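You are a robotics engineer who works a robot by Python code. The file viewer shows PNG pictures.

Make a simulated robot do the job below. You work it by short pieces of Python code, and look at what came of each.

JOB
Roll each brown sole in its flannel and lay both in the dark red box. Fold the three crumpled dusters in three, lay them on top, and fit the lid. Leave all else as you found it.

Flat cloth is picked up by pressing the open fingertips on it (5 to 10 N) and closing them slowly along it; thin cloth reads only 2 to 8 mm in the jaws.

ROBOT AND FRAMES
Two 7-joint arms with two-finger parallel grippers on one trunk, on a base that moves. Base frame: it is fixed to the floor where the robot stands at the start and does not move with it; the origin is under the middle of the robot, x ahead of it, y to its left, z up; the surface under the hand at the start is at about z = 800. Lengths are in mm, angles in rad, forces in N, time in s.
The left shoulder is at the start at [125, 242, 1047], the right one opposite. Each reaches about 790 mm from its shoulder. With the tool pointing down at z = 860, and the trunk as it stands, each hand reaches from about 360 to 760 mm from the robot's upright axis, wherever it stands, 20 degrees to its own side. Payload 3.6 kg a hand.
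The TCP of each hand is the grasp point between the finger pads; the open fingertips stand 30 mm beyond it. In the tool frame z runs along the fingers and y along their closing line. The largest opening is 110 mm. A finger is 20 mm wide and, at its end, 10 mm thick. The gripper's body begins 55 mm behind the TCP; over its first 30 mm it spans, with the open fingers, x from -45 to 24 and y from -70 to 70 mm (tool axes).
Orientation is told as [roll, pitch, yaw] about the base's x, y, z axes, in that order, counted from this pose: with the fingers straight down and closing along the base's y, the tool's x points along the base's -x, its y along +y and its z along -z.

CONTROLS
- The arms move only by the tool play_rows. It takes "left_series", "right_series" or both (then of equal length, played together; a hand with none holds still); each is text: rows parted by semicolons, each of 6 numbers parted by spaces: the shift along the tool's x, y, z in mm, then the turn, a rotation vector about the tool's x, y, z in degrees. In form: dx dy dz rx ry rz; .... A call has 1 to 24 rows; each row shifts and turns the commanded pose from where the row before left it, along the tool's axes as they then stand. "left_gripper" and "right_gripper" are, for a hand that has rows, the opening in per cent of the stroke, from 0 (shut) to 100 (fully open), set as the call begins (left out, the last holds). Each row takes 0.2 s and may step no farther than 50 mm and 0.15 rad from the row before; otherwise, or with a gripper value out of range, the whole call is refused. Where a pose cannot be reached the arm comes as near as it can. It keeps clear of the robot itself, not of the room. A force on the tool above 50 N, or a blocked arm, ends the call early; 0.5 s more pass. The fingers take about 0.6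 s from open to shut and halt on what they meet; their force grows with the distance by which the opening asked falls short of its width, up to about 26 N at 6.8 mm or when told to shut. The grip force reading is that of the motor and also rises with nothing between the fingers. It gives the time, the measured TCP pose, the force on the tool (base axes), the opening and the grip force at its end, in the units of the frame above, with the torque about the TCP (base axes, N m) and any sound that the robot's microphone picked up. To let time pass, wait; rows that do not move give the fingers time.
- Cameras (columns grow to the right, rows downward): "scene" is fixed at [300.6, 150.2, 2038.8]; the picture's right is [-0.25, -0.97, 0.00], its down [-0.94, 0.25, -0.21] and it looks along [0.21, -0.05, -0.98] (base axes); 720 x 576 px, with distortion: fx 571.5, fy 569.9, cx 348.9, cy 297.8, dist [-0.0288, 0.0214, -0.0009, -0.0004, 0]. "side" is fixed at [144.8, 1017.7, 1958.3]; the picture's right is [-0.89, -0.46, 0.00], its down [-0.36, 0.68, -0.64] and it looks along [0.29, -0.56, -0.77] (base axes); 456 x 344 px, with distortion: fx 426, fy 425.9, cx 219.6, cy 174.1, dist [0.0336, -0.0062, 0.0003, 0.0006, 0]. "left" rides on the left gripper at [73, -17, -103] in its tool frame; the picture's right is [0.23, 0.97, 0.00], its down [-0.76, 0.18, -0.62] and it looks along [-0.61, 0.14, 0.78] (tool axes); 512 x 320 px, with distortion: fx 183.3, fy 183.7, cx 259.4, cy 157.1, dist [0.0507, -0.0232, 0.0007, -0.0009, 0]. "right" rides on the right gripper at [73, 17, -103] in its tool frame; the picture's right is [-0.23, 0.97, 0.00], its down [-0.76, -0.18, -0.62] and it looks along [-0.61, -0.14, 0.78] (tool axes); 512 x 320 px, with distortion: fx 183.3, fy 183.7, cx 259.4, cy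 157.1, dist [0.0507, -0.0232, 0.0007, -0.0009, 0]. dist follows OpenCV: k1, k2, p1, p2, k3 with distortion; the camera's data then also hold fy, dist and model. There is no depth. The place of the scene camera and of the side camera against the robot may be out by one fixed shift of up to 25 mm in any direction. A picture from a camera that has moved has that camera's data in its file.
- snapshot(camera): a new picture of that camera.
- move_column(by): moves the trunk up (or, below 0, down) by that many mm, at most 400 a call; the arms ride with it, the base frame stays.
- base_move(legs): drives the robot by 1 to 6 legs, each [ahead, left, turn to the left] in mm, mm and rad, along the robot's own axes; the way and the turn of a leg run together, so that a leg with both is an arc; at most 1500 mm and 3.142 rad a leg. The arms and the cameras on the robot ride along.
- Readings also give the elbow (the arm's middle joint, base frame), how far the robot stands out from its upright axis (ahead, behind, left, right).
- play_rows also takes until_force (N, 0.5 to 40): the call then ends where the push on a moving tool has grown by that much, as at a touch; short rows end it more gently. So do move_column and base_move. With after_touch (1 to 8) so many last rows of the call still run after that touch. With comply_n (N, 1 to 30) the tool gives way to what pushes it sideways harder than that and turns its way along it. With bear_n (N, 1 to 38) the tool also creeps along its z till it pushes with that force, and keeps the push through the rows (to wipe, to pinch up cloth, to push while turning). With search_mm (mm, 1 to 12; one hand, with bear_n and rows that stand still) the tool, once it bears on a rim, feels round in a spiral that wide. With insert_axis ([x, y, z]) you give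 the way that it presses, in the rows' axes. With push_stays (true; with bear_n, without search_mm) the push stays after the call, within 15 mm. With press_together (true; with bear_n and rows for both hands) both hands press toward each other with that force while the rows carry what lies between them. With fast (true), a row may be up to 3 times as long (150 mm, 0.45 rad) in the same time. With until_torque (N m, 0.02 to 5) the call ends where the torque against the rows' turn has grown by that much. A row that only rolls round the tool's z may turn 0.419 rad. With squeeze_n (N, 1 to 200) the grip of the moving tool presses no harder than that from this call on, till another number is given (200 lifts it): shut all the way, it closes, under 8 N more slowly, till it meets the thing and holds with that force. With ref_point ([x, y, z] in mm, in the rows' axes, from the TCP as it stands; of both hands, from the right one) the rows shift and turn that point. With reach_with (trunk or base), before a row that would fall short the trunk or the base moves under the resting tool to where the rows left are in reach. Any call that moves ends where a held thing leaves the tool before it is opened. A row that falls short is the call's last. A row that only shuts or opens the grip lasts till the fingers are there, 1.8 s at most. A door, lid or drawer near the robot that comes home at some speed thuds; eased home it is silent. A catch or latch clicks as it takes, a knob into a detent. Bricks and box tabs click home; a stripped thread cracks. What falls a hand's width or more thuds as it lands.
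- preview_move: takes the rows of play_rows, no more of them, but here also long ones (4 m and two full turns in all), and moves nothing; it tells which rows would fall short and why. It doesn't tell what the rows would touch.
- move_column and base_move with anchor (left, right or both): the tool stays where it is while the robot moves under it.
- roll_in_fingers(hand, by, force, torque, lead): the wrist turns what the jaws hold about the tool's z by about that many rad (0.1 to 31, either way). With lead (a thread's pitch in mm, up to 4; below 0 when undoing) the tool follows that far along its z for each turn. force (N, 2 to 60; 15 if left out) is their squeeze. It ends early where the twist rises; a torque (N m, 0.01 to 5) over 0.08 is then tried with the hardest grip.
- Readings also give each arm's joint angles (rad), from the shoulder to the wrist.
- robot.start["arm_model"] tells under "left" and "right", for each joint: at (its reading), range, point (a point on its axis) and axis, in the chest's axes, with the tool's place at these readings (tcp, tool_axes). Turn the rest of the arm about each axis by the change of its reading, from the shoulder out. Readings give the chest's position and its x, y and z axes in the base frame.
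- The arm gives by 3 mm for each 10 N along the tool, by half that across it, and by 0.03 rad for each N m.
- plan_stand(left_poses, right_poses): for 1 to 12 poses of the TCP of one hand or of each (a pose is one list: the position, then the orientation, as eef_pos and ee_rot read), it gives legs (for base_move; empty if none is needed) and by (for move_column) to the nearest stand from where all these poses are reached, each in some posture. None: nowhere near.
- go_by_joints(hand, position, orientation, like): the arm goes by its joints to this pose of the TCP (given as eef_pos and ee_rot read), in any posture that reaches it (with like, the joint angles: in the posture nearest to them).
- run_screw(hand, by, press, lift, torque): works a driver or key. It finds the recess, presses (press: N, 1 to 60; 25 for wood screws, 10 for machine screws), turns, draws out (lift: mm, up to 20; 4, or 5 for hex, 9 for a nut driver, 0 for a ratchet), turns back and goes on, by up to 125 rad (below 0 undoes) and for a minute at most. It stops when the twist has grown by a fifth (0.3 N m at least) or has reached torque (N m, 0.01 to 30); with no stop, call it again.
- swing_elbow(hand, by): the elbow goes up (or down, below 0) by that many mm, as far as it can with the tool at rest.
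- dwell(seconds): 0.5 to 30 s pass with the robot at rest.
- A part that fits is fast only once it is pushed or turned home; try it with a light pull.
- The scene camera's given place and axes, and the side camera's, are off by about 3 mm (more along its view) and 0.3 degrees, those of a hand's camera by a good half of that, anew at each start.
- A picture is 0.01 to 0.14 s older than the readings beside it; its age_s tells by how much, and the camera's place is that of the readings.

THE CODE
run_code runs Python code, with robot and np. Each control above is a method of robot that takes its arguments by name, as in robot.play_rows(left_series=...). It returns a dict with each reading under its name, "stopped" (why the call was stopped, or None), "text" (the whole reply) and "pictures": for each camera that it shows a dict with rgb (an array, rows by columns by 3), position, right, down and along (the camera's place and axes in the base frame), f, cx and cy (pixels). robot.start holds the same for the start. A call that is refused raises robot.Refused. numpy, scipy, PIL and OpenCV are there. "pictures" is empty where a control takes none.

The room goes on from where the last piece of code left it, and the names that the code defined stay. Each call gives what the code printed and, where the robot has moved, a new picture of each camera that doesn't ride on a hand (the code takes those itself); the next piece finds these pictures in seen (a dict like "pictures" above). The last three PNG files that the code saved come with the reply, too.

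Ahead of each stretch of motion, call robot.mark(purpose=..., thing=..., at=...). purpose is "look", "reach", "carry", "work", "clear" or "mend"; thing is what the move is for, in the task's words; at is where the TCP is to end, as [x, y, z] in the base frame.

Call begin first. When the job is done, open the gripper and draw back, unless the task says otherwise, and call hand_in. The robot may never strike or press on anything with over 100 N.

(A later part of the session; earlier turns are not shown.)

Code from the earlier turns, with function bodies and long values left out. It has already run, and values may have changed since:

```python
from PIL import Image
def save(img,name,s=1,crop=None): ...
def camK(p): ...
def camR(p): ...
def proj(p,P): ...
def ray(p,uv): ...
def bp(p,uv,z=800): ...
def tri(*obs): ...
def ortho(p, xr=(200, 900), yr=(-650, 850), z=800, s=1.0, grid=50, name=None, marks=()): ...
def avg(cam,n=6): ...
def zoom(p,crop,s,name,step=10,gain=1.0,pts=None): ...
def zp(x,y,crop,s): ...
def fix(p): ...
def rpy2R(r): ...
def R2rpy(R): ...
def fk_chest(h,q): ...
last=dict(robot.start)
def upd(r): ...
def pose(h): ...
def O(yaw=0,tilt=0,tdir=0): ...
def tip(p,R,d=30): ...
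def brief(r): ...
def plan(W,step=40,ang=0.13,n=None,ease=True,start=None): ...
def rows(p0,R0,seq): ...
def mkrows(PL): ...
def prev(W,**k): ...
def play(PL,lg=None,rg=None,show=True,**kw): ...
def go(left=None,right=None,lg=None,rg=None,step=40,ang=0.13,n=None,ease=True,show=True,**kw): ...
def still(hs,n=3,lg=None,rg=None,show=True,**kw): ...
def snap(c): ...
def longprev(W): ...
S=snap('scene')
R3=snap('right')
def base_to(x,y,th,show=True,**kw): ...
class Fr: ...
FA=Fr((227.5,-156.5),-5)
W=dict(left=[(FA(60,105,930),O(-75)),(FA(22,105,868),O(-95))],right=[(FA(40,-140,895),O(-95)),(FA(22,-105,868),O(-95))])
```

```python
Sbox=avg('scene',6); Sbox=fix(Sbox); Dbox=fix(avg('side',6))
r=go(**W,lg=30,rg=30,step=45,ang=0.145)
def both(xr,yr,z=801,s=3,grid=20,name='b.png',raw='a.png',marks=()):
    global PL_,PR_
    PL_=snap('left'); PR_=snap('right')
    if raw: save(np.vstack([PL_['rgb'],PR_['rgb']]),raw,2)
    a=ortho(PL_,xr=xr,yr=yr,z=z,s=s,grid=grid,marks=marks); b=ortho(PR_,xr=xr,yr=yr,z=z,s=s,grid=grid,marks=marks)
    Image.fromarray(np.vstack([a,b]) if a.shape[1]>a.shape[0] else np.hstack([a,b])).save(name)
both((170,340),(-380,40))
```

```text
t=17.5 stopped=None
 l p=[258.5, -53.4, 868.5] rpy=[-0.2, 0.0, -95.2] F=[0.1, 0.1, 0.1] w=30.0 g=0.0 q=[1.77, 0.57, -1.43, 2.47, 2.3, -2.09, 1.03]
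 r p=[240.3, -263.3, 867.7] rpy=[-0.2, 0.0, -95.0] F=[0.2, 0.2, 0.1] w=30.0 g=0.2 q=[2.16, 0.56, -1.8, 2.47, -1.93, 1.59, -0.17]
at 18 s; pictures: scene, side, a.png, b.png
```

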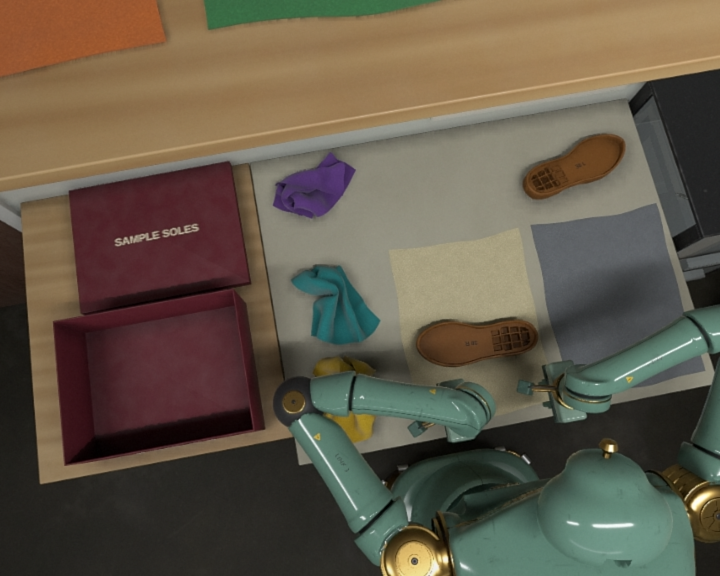

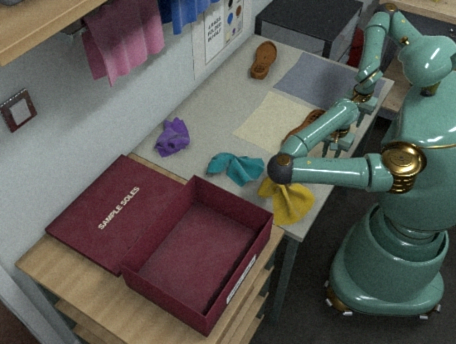

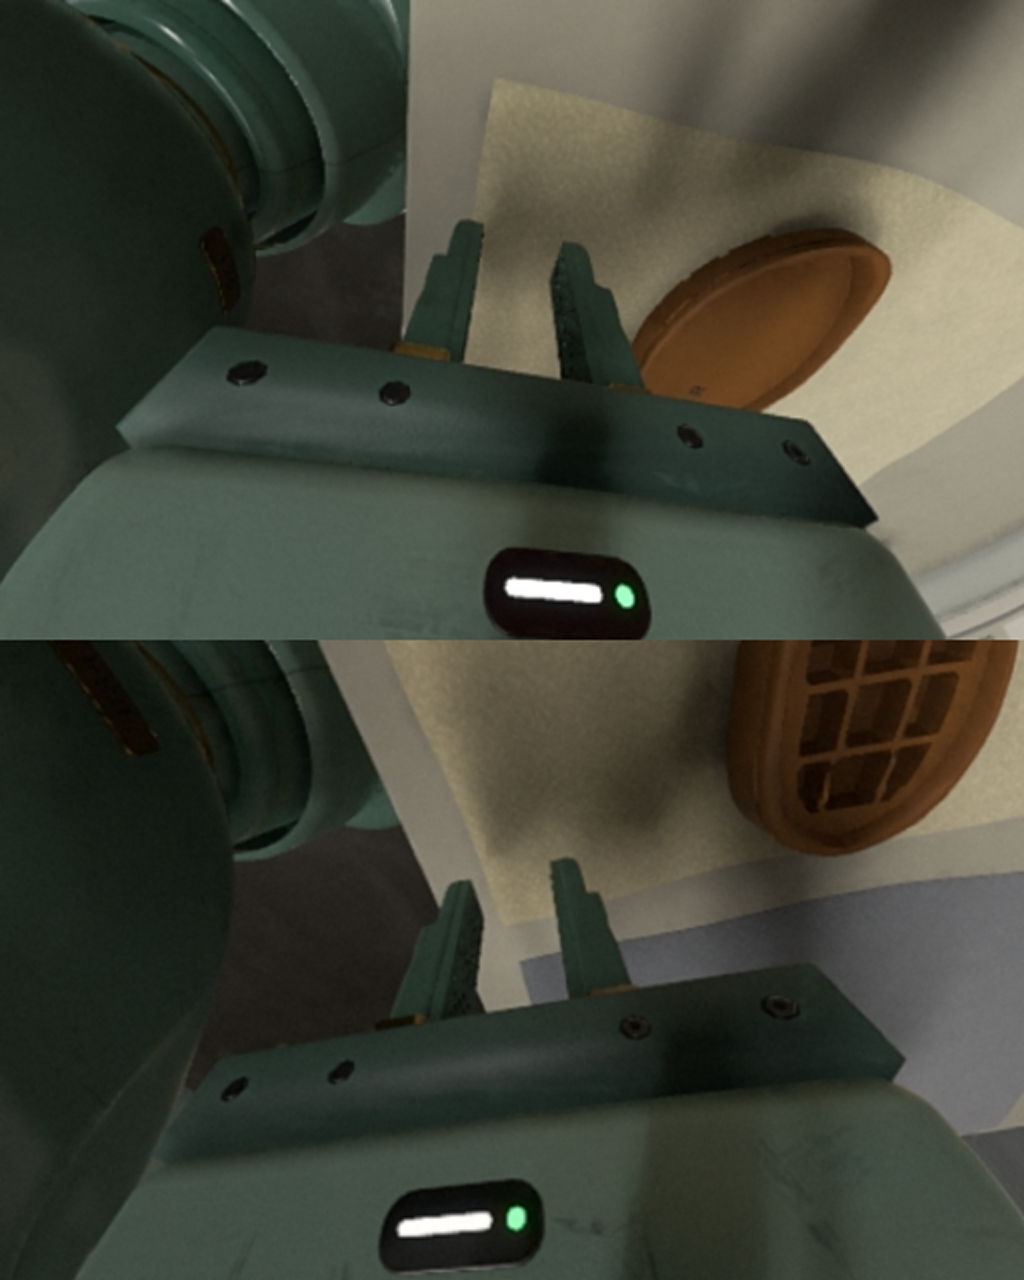

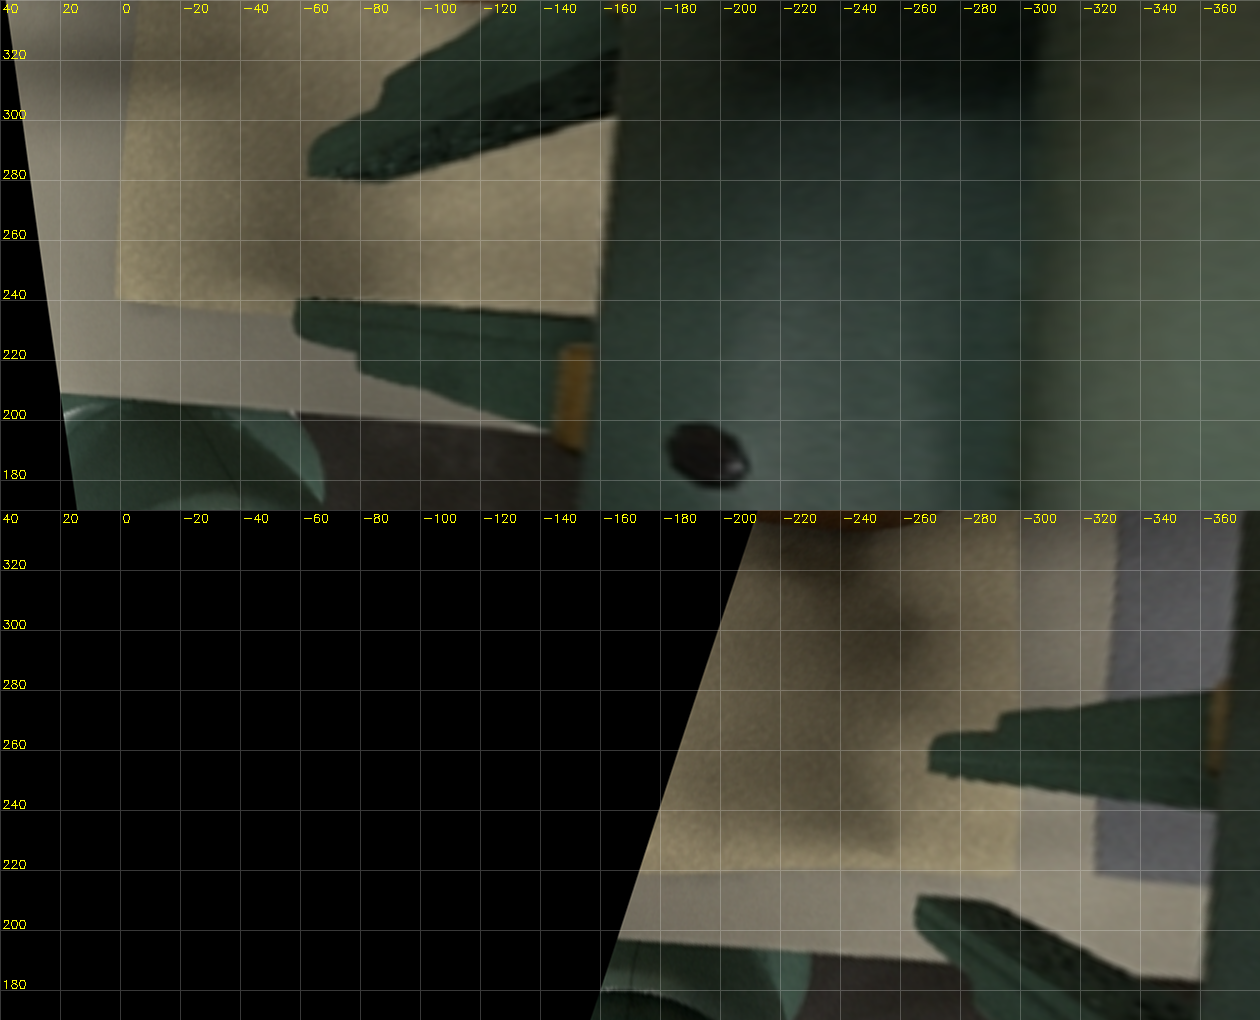

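```python
r=go(left=[(np.array([258.5,-46,836.]),O(-95))],right=[(np.array([241.5,-255,836.]),O(-95))],step=20)
r=still(['left','right'],n=4,bear_n=7)
print(r['text'])
both((170,340),(-380,40))
```

```text
t=18.6 stopped=None
 l p=[257.9, -46.4, 836.5] rpy=[0.2, 0.0, -94.7] F=[0.0, -0.1, 0.3] w=30.0 g=0.1 q=[1.67, 0.6, -1.47, 2.48, 2.16, -2.09, 1.01]
 r p=[241.2, -254.7, 836.5] rpy=[0.2, -0.1, -95.1] F=[0.2, 0.1, 0.0] w=30.0 g=0.1 q=[2.1, 0.5, -1.86, 2.45, -2.04, 1.56, -0.1]
t=19.6 stopped=None
 l p=[258.4, -46.4, 830.7] rpy=[0.3, -0.1, -94.7] F=[1.4, 0.4, 7.8] w=29.5 g=0.0 q=[1.65, 0.61, -1.48, 2.48, 2.13, -2.09, 1.0]
 r p=[241.3, -254.7, 829.5] rpy=[0.2, -0.1, -95.1] F=[0.4, 0.1, 1.7] w=30.0 g=0.1 q=[2.08, 0.5, -1.88, 2.45, -2.07, 1.55, -0.1]
time: 19.6
left_eef_pos: [258.4, -46.4, 830.7]
left_ee_rot: [0.005, -0.002, -1.653]
left_ft_force: [1.4, 0.4, 7.8]
left_mean force: [0.52, 0.09, 1.24]
left_moment: [-0.01, 0.08, 0.0]
left_width: 29.5
left_grip_force: 0.0
left_joint angles: [1.646, 0.606, -1.48, 2.484, 2.135, -2.087, 1.004]
left_elbow: [335.9, 231.1, 990.0]
right_eef_pos: [241.3, -254.7, 829.5]
right_ee_rot: [0.003, -0.002, -1.66]
right_ft_force: [0.4, 0.1, 1.7]
right_mean force: [0.38, 0.16, 0.34]
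right_moment: [-0.01, 0.07, 0.0]
right_width: 30.0
right_grip_force: 0.1
right_joint angles: [2.08, 0.497, -1.881, 2.447, -2.066, 1.546, -0.098]
right_elbow: [285.0, -529.1, 1099.1]
left joints allow a turn about the tool's z of: [4.363, -2.269]
right joints allow a turn about the tool's z of: [3.665, -3.142]
trunk travel left (down, up): [-166.0, 597.0]
robot x, y, heading: [-87.1, -128.9, -0.084]
stands out: [470.0, 330.0, 460.0, 440.0]
chest position: [16.6, -137.9, 1053.0]
chest axes: [[0.9528, -0.0826, -0.2923], [0.0864, 0.9963, 0.0001], [0.2912, -0.0253, 0.9563]]
at 20 s; pictures: scene, side, a.png, b.png
```

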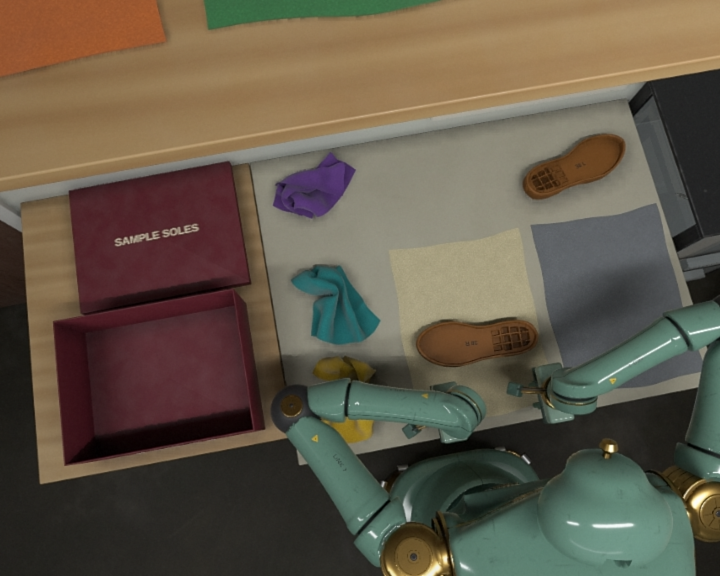

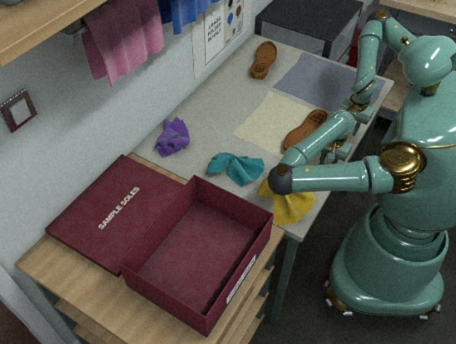

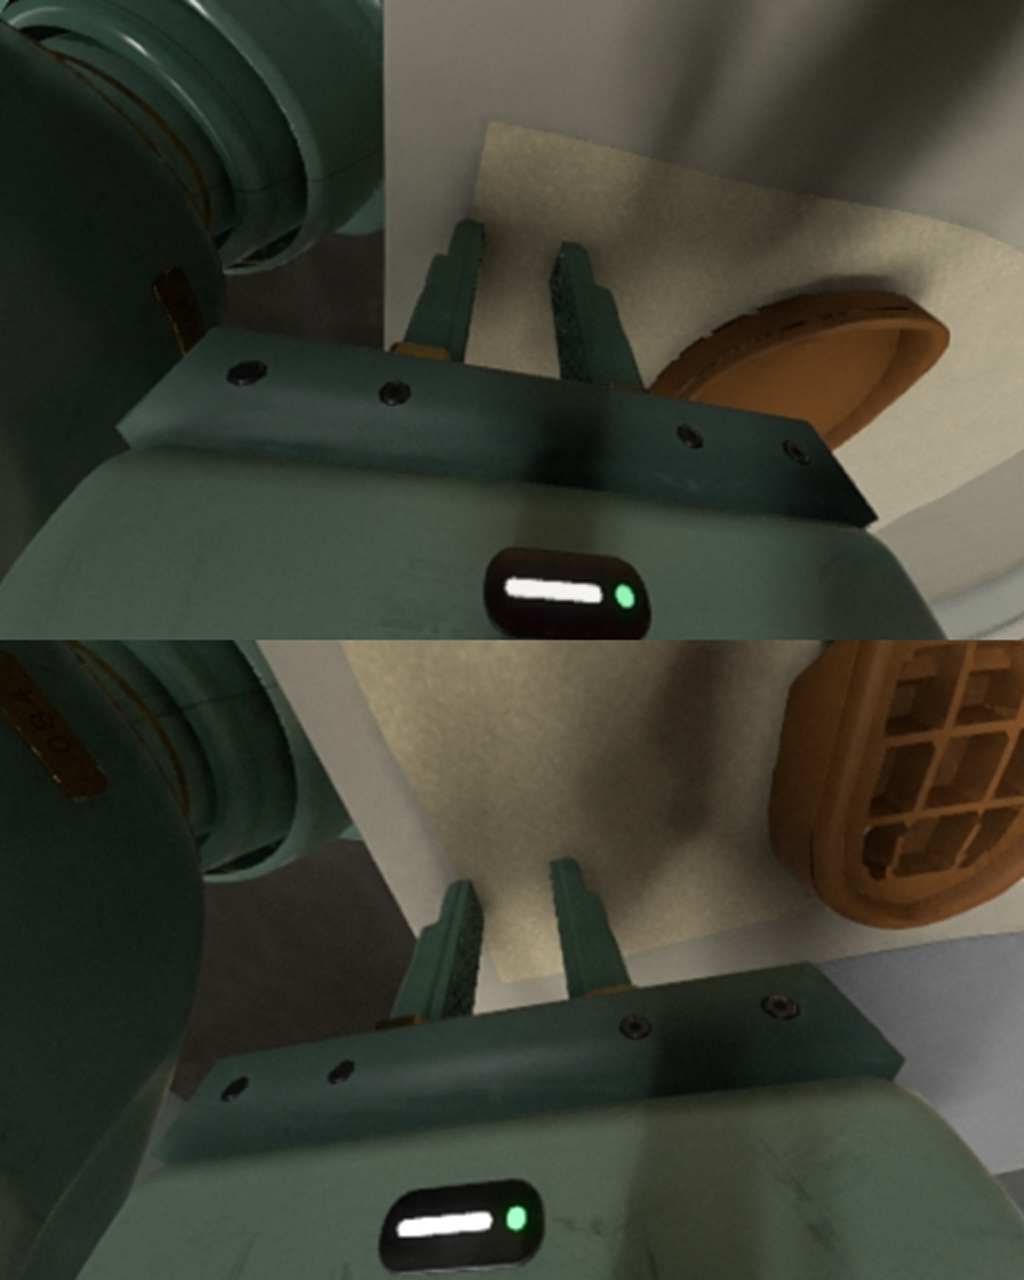

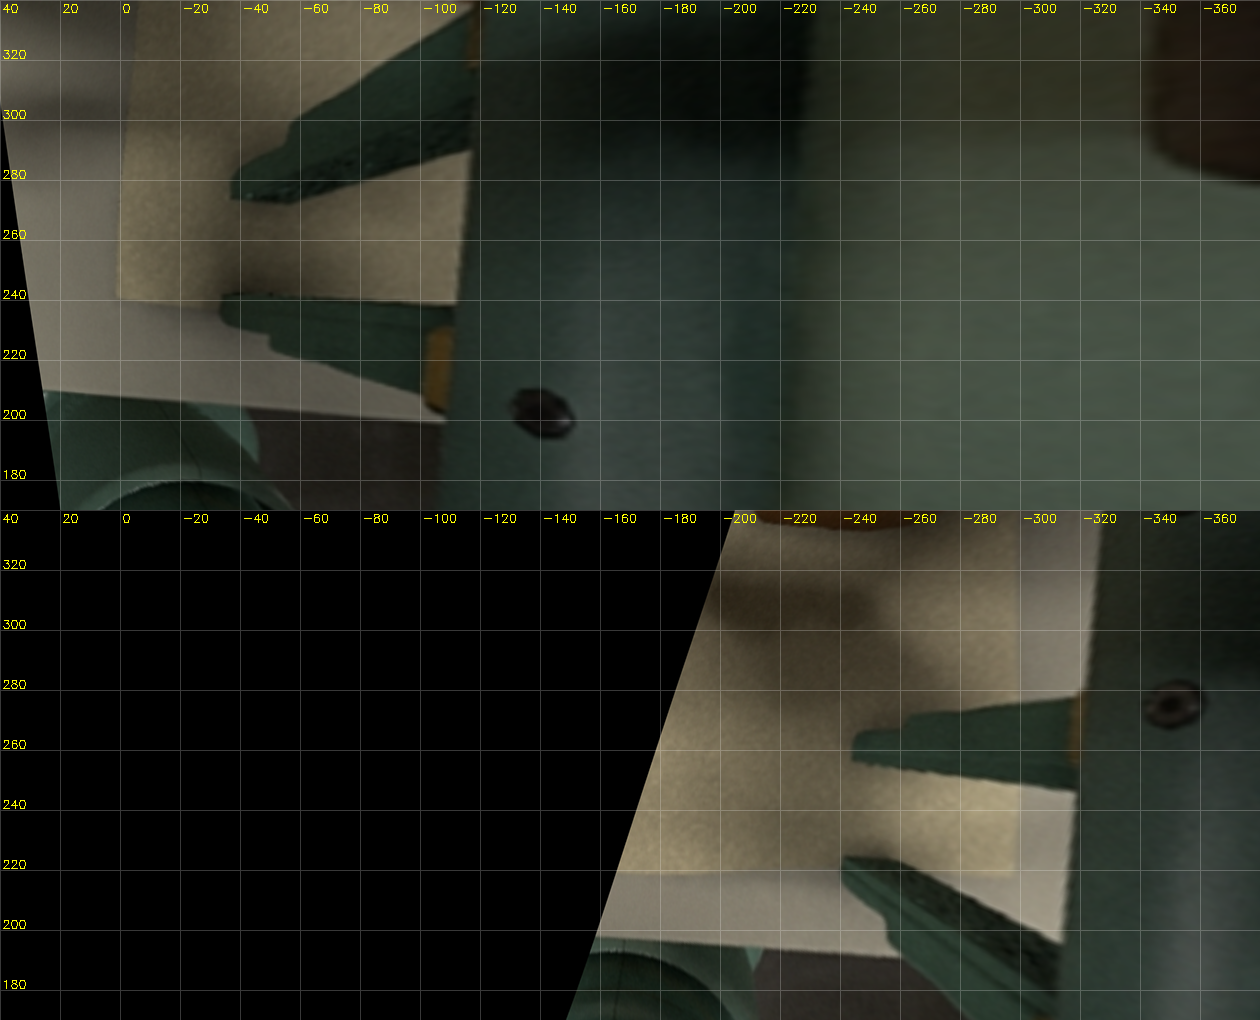

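```python
robot.mark(purpose='work',thing='pinch the near edge of the beige flannel',at=FA(32,-100,830).tolist())
r=still(['left','right'],n=2,bear_n=7)
def shiftrows(hs,d,n,**kw):
    PL={}
    for h in hs:
        p,R=pose(h); dd=np.asarray(d[h] if isinstance(d,dict) else d,float)
        PL[h]=[(p+dd*min(1,(i+1)/n),R) for i in range(n+kw.get('extra',0))]
    kw.pop('extra',None)
    return play(PL,**kw)
r=shiftrows(['left','right'],FA.u*10,4,extra=1,lg=0,rg=0,bear_n=7,squeeze_n=7)
both((170,340),(-380,40))
```

```text
t=20.2 stopped=None
 l p=[258.4, -46.3, 830.7] rpy=[0.2, -0.1, -94.7] F=[1.6, 0.1, 7.2] w=29.5 g=0.1 q=[1.65, 0.61, -1.48, 2.48, 2.14, -2.09, 1.0]
 r p=[241.4, -254.7, 829.3] rpy=[0.1, -0.1, -95.0] F=[0.0, -0.4, 7.9] w=30.0 g=0.3 q=[2.08, 0.5, -1.88, 2.44, -2.06, 1.54, -0.1]
t=22.5 stopped=None
 l p=[266.8, -47.1, 830.4] rpy=[0.1, -0.2, -95.0] F=[-2.3, 1.3, 7.6] w=8.2 g=1.4 q=[1.64, 0.61, -1.47, 2.45, 2.14, -2.09, 0.96]
 r p=[250.5, -255.5, 829.2] rpy=[0.0, 0.1, -94.8] F=[-2.0, -0.2, 7.1] w=0.0 g=1.8 q=[2.08, 0.51, -1.88, 2.42, -2.05, 1.54, -0.14]
at 23 s; pictures: scene, side, a.png, b.png
```

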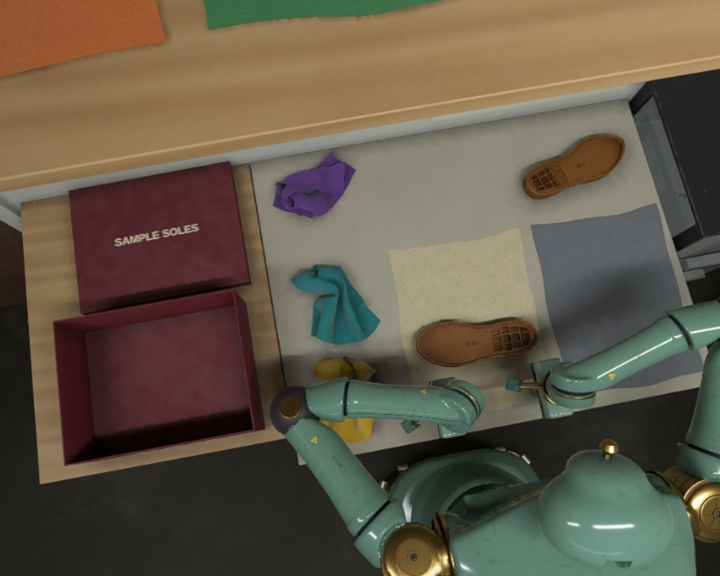

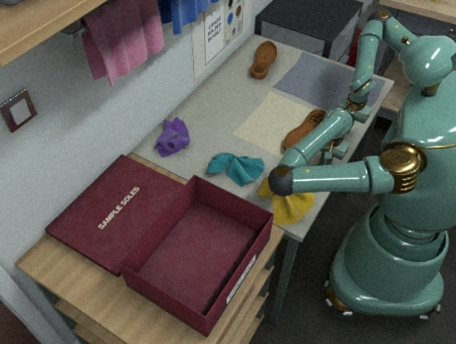

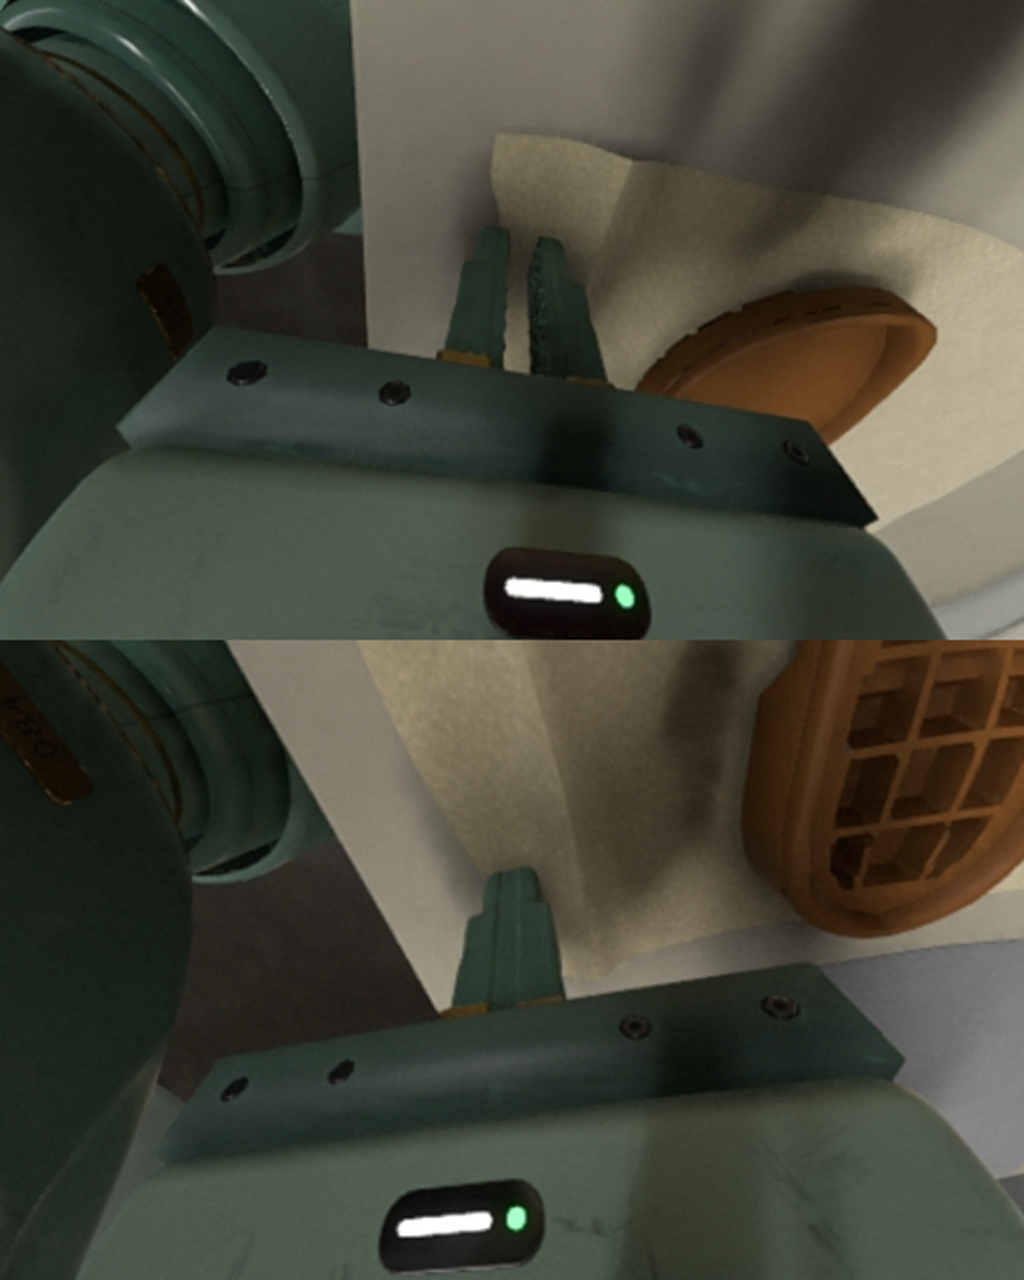

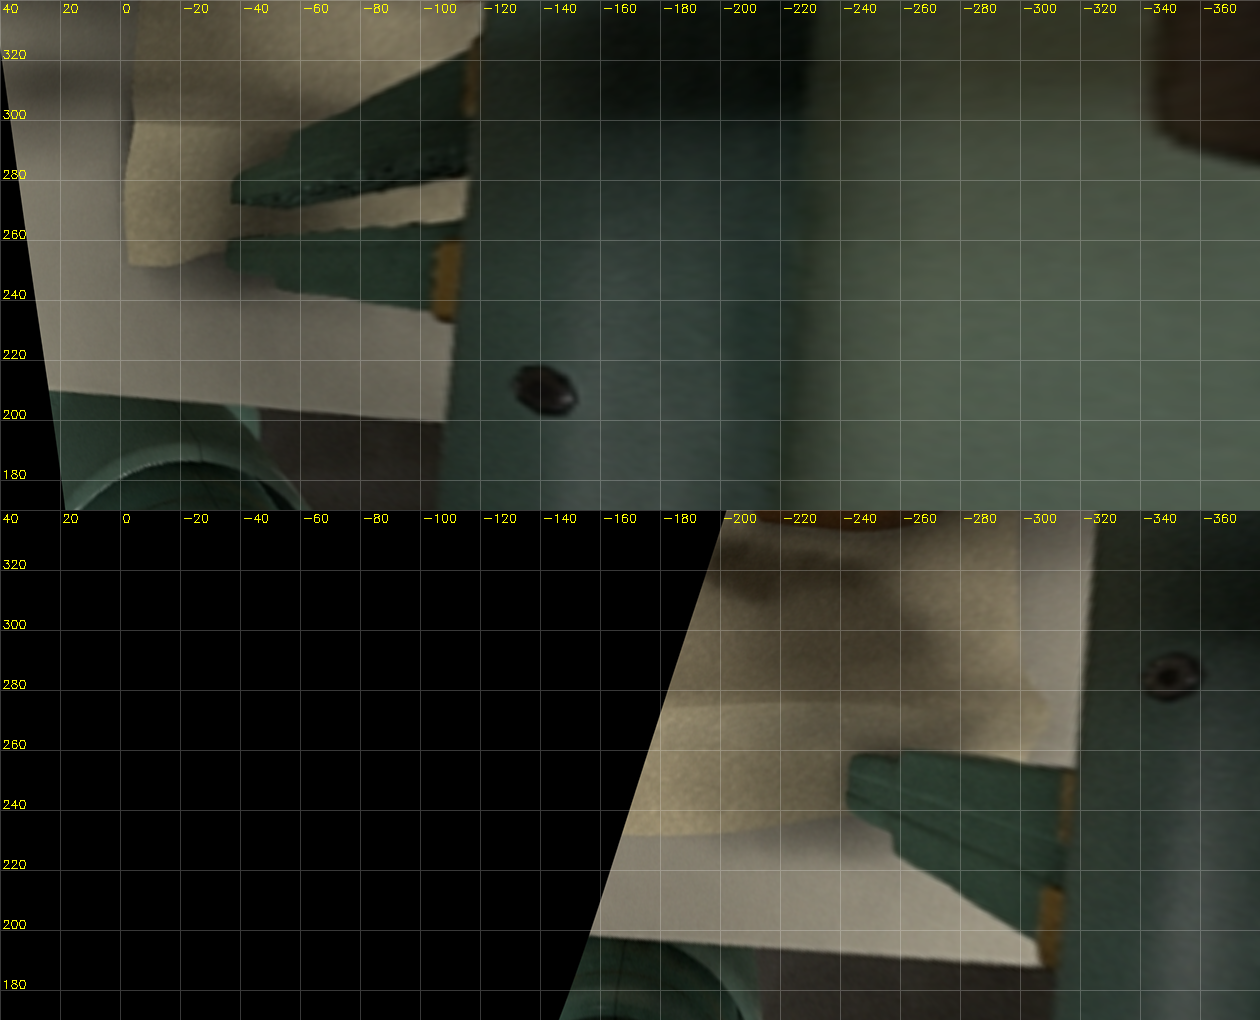

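```python
PLa=avg('left',5); PRa=avg('right',5)
zoom(PLa,(200,40,400,200),6,'a.png',gain=1.7)
zoom(PRa,(160,0,400,200),5,'b.png',gain=1.7)
zoom(snap('scene'),(380,330,600,450),6,'c.png',gain=1.5);
```

```text
at 23 s; pictures: a.png, b.png, c.png
```

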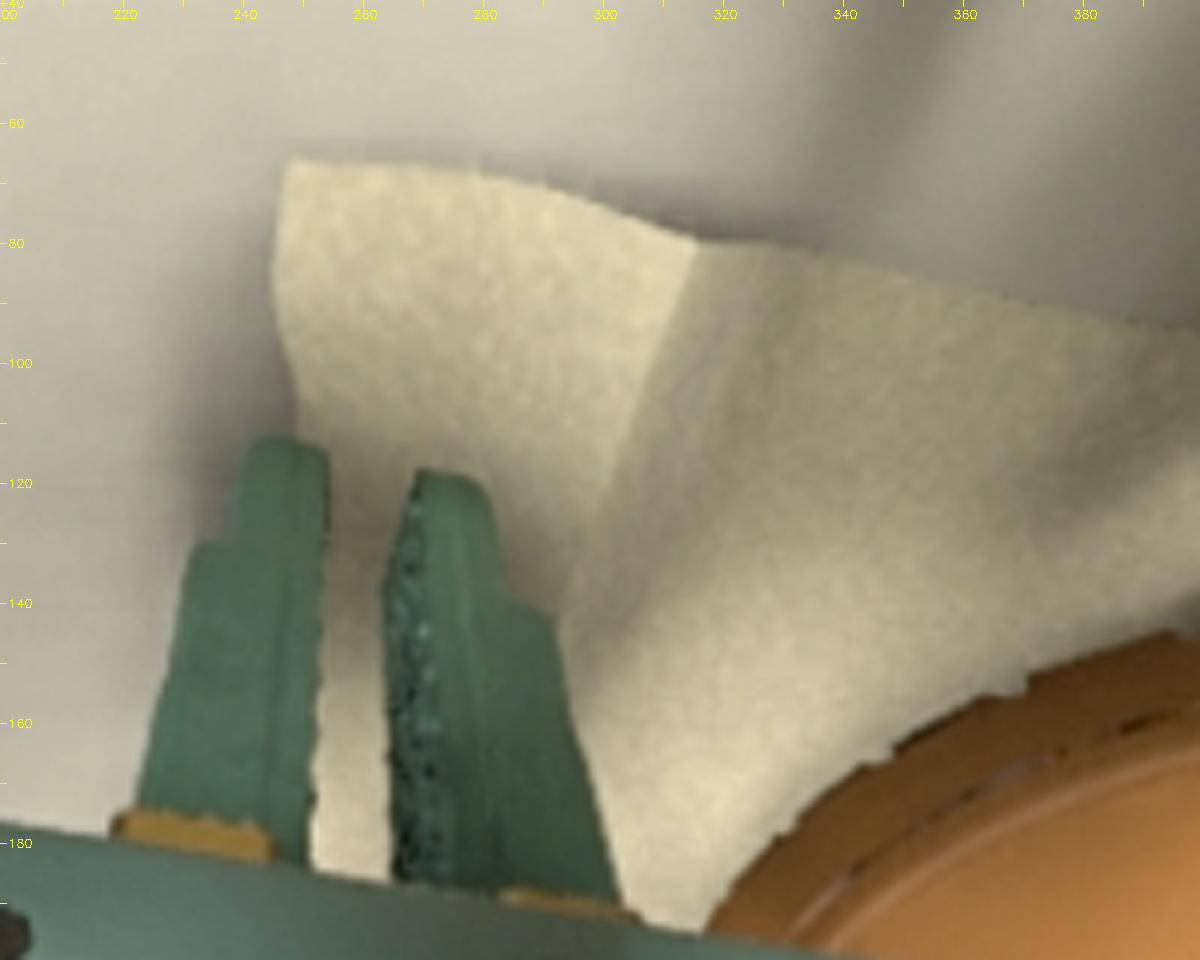

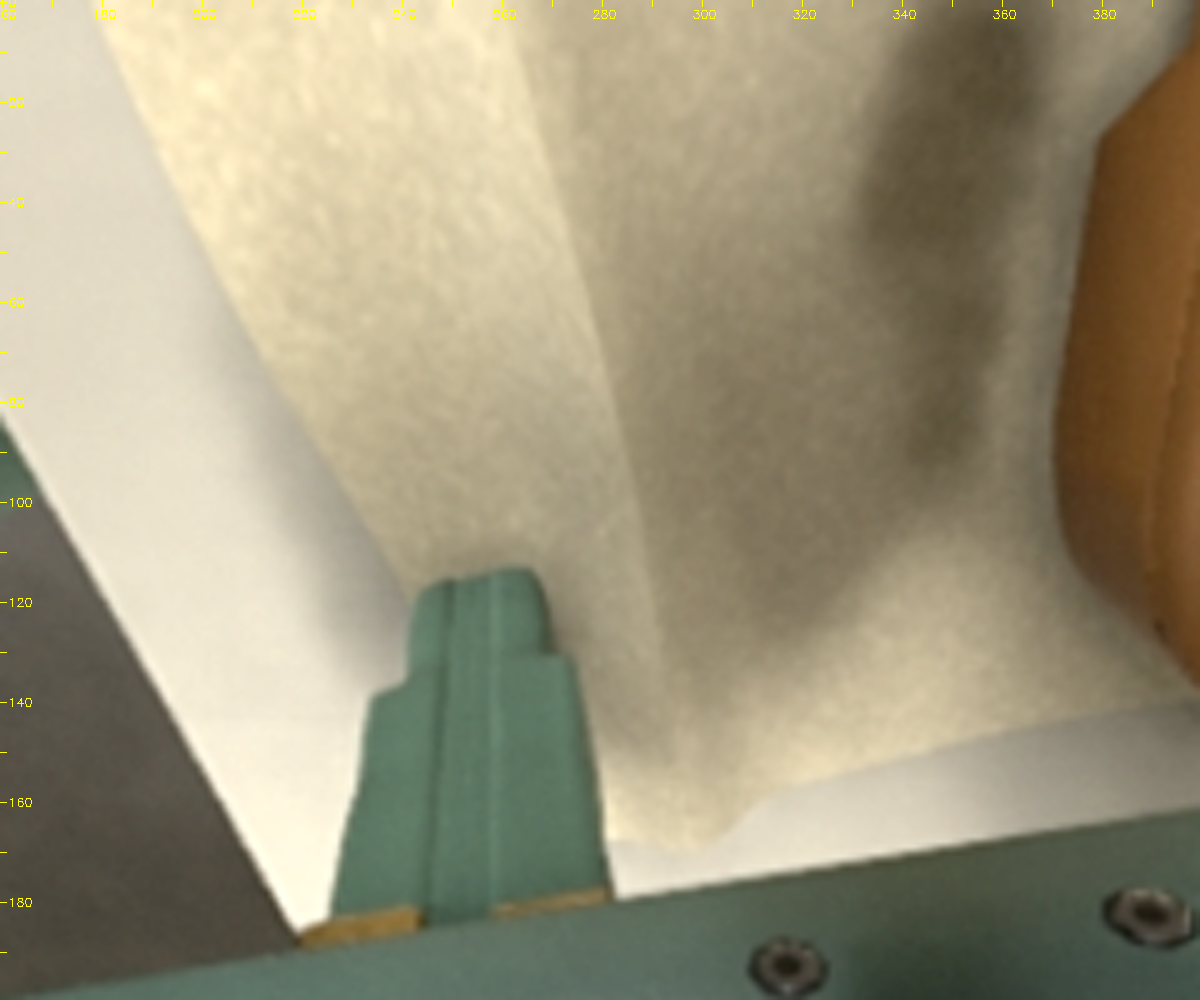

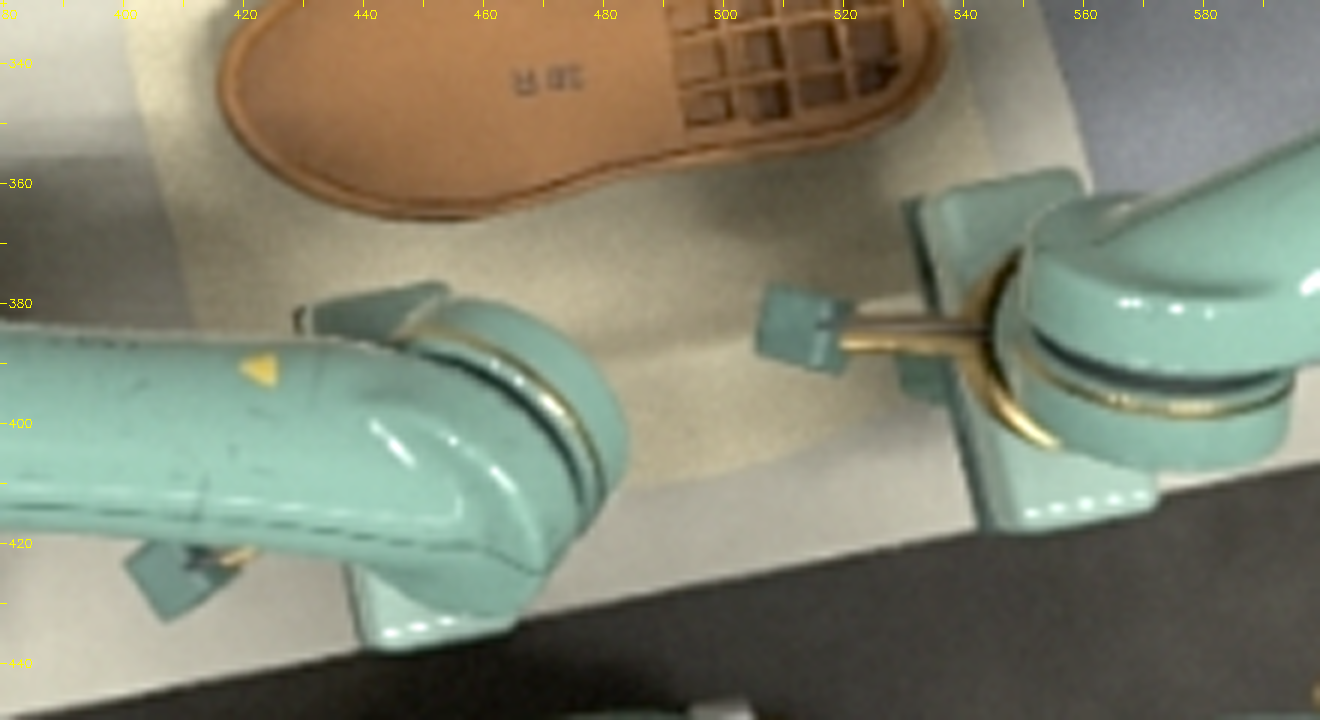

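```python
robot.mark(purpose='mend',thing='pinch the near edge of the beige flannel, wider',at=[272,-256,830])
r=go(left=[(np.array([268,-47,850.]),O(-95))],right=[(np.array([252,-255.5,850.]),O(-95))],n=1,show=False)
r=go(left=[(np.array([284,-48.5,856.]),O(-95))],right=[(np.array([268,-257,856.]),O(-95))],n=2,lg=62,rg=62)
both((190,360),(-380,40))
```

```text
t=24.8 stopped=None
 l p=[284.1, -48.0, 856.3] rpy=[0.0, 0.1, -95.2] F=[0.0, 0.1, 0.2] w=61.8 g=0.2 q=[1.73, 0.62, -1.44, 2.4, 2.24, -2.09, 0.91]
 r p=[268.0, -257.4, 854.3] rpy=[0.1, 0.0, -95.4] F=[0.3, 0.3, 0.0] w=62.0 g=0.0 q=[2.14, 0.53, -1.84, 2.37, -1.96, 1.57, -0.23]
at 25 s; pictures: scene, side, a.png, b.png
```

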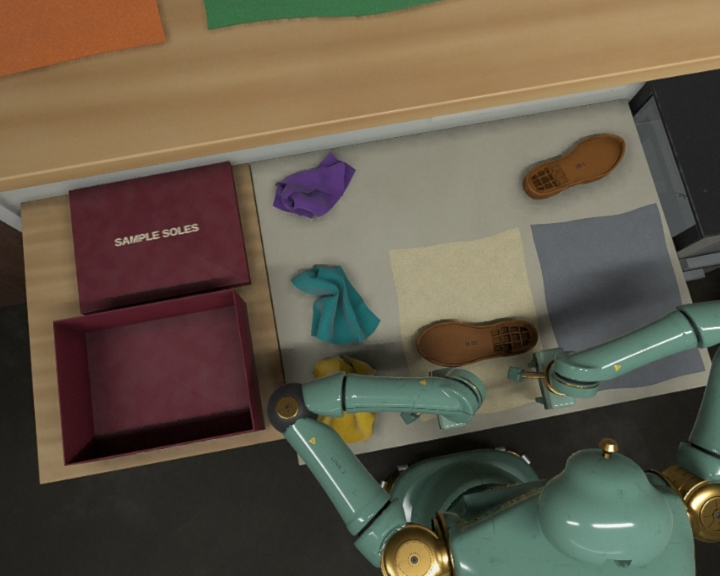

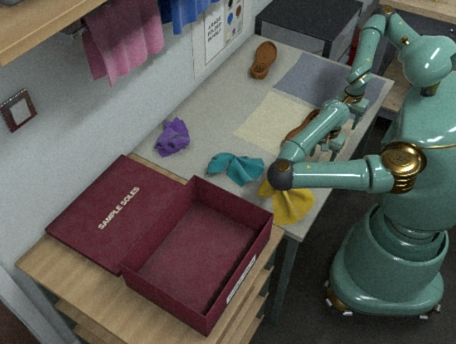

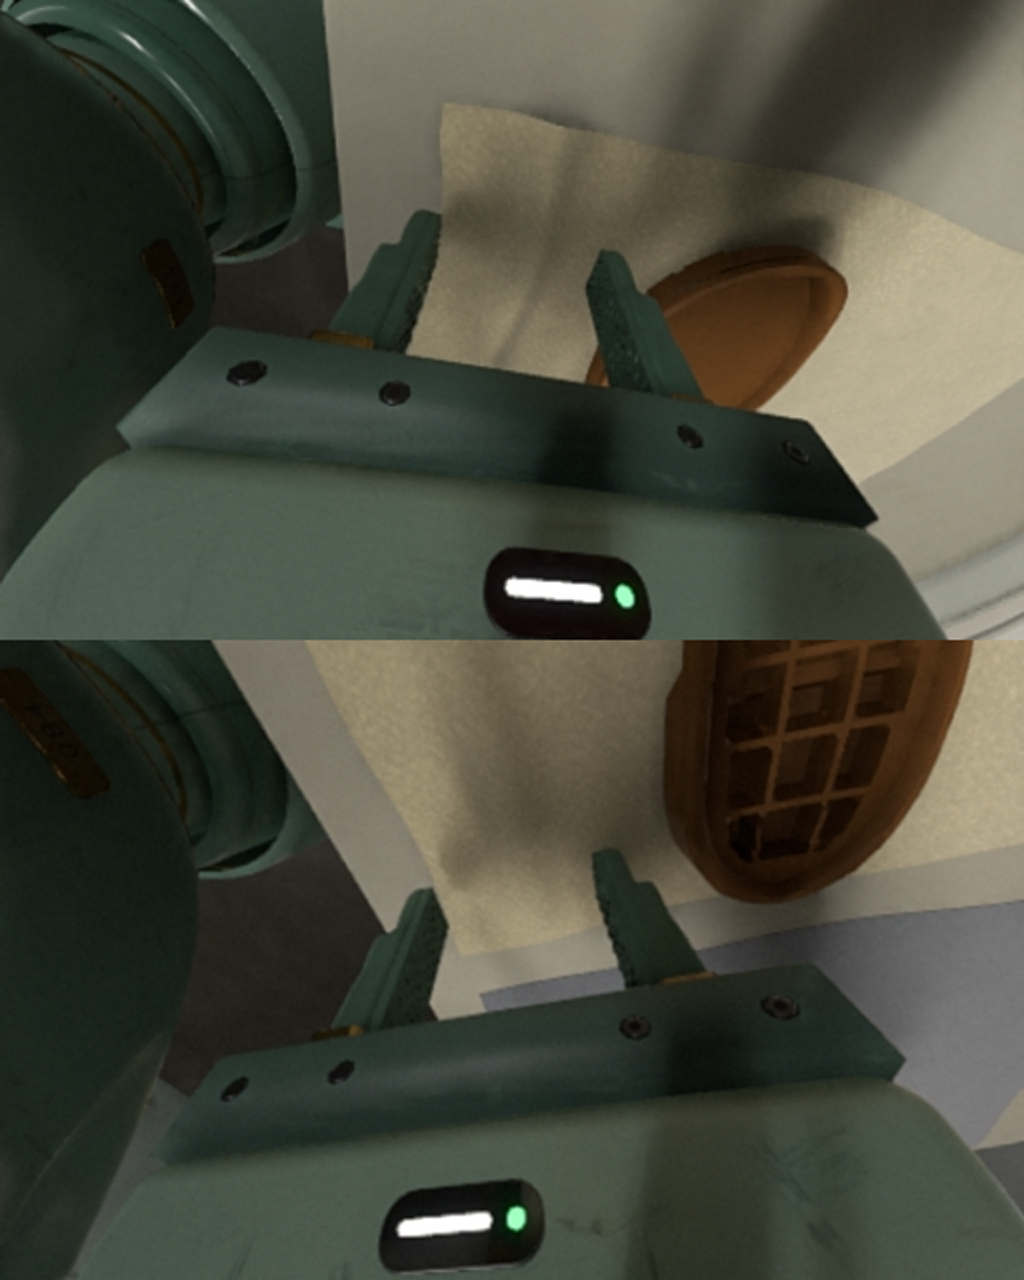

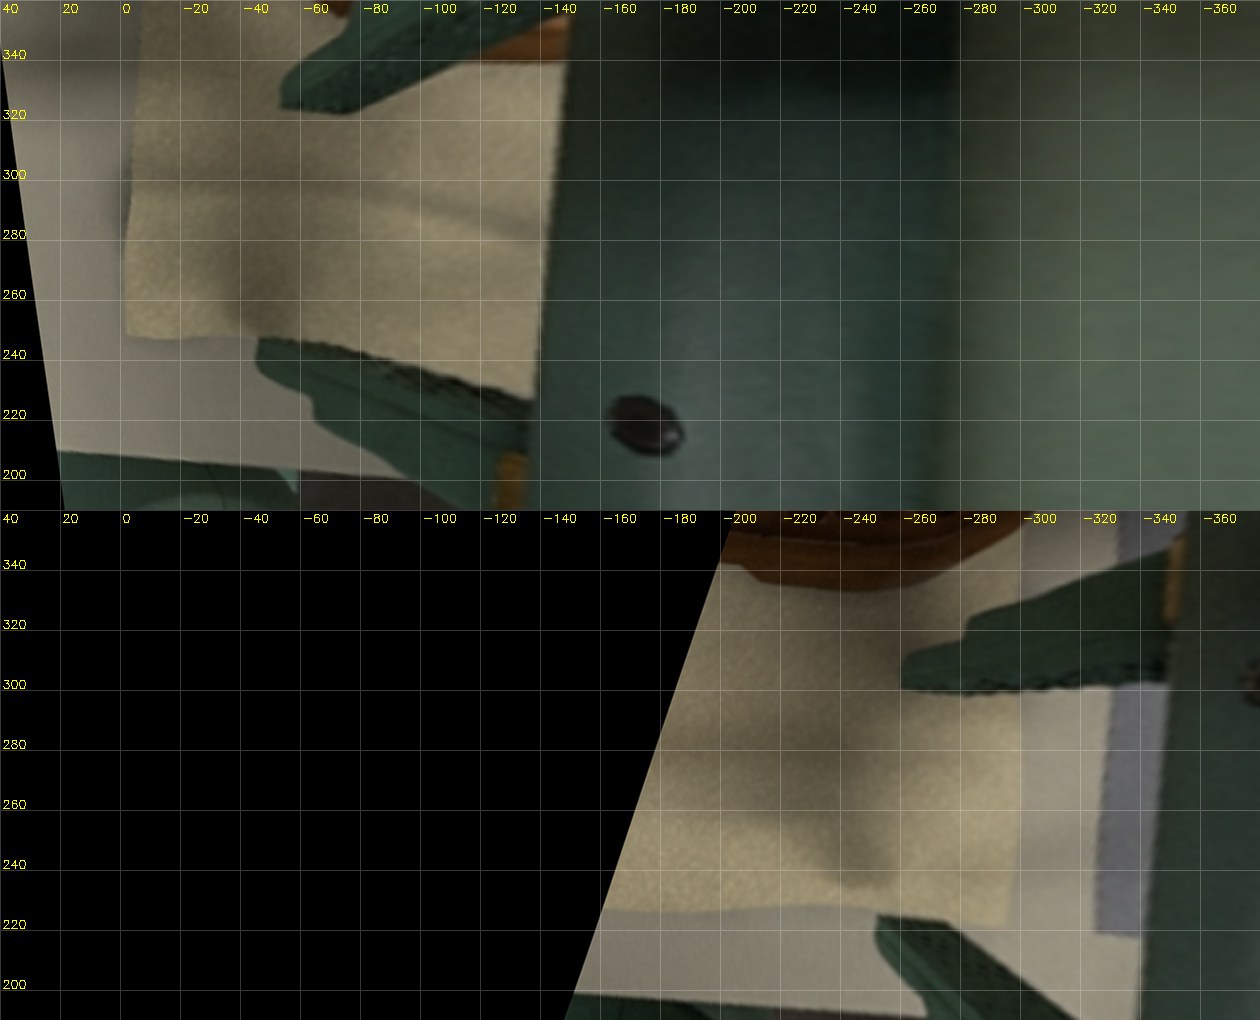

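```python
r=go(left=[(np.array([285,-48.5,833.]),O(-95))],right=[(np.array([264,-257,832.]),O(-95))],step=15,show=False)
r=still(['left','right'],n=3,bear_n=7)
r=shiftrows(['left','right'],FA.u*16,7,extra=1,lg=0,rg=0,bear_n=7,squeeze_n=7)
both((190,360),(-380,40))
```

```text
t=27.1 stopped=None
 l p=[284.6, -48.7, 830.3] rpy=[-0.4, 0.0, -94.9] F=[0.9, 1.8, 10.2] w=61.8 g=0.0 q=[1.63, 0.62, -1.45, 2.39, 2.15, -2.1, 0.9]
 r p=[263.5, -257.4, 829.0] rpy=[-0.1, 0.1, -94.9] F=[0.1, -1.2, 7.4] w=62.0 g=0.5 q=[2.08, 0.52, -1.89, 2.37, -2.04, 1.54, -0.2]
t=29.4 stopped=None
 l p=[299.3, -50.2, 830.3] rpy=[-0.4, 0.1, -95.1] F=[-2.3, -1.1, 6.1] w=34.0 g=0.4 q=[1.63, 0.62, -1.44, 2.34, 2.15, -2.1, 0.84]
 r p=[279.2, -258.3, 829.1] rpy=[-0.2, 0.1, -94.7] F=[-0.8, 0.0, 6.3] w=33.0 g=1.8 q=[2.08, 0.53, -1.89, 2.32, -2.02, 1.53, -0.26]
at 30 s; pictures: scene, side, a.png, b.png
```

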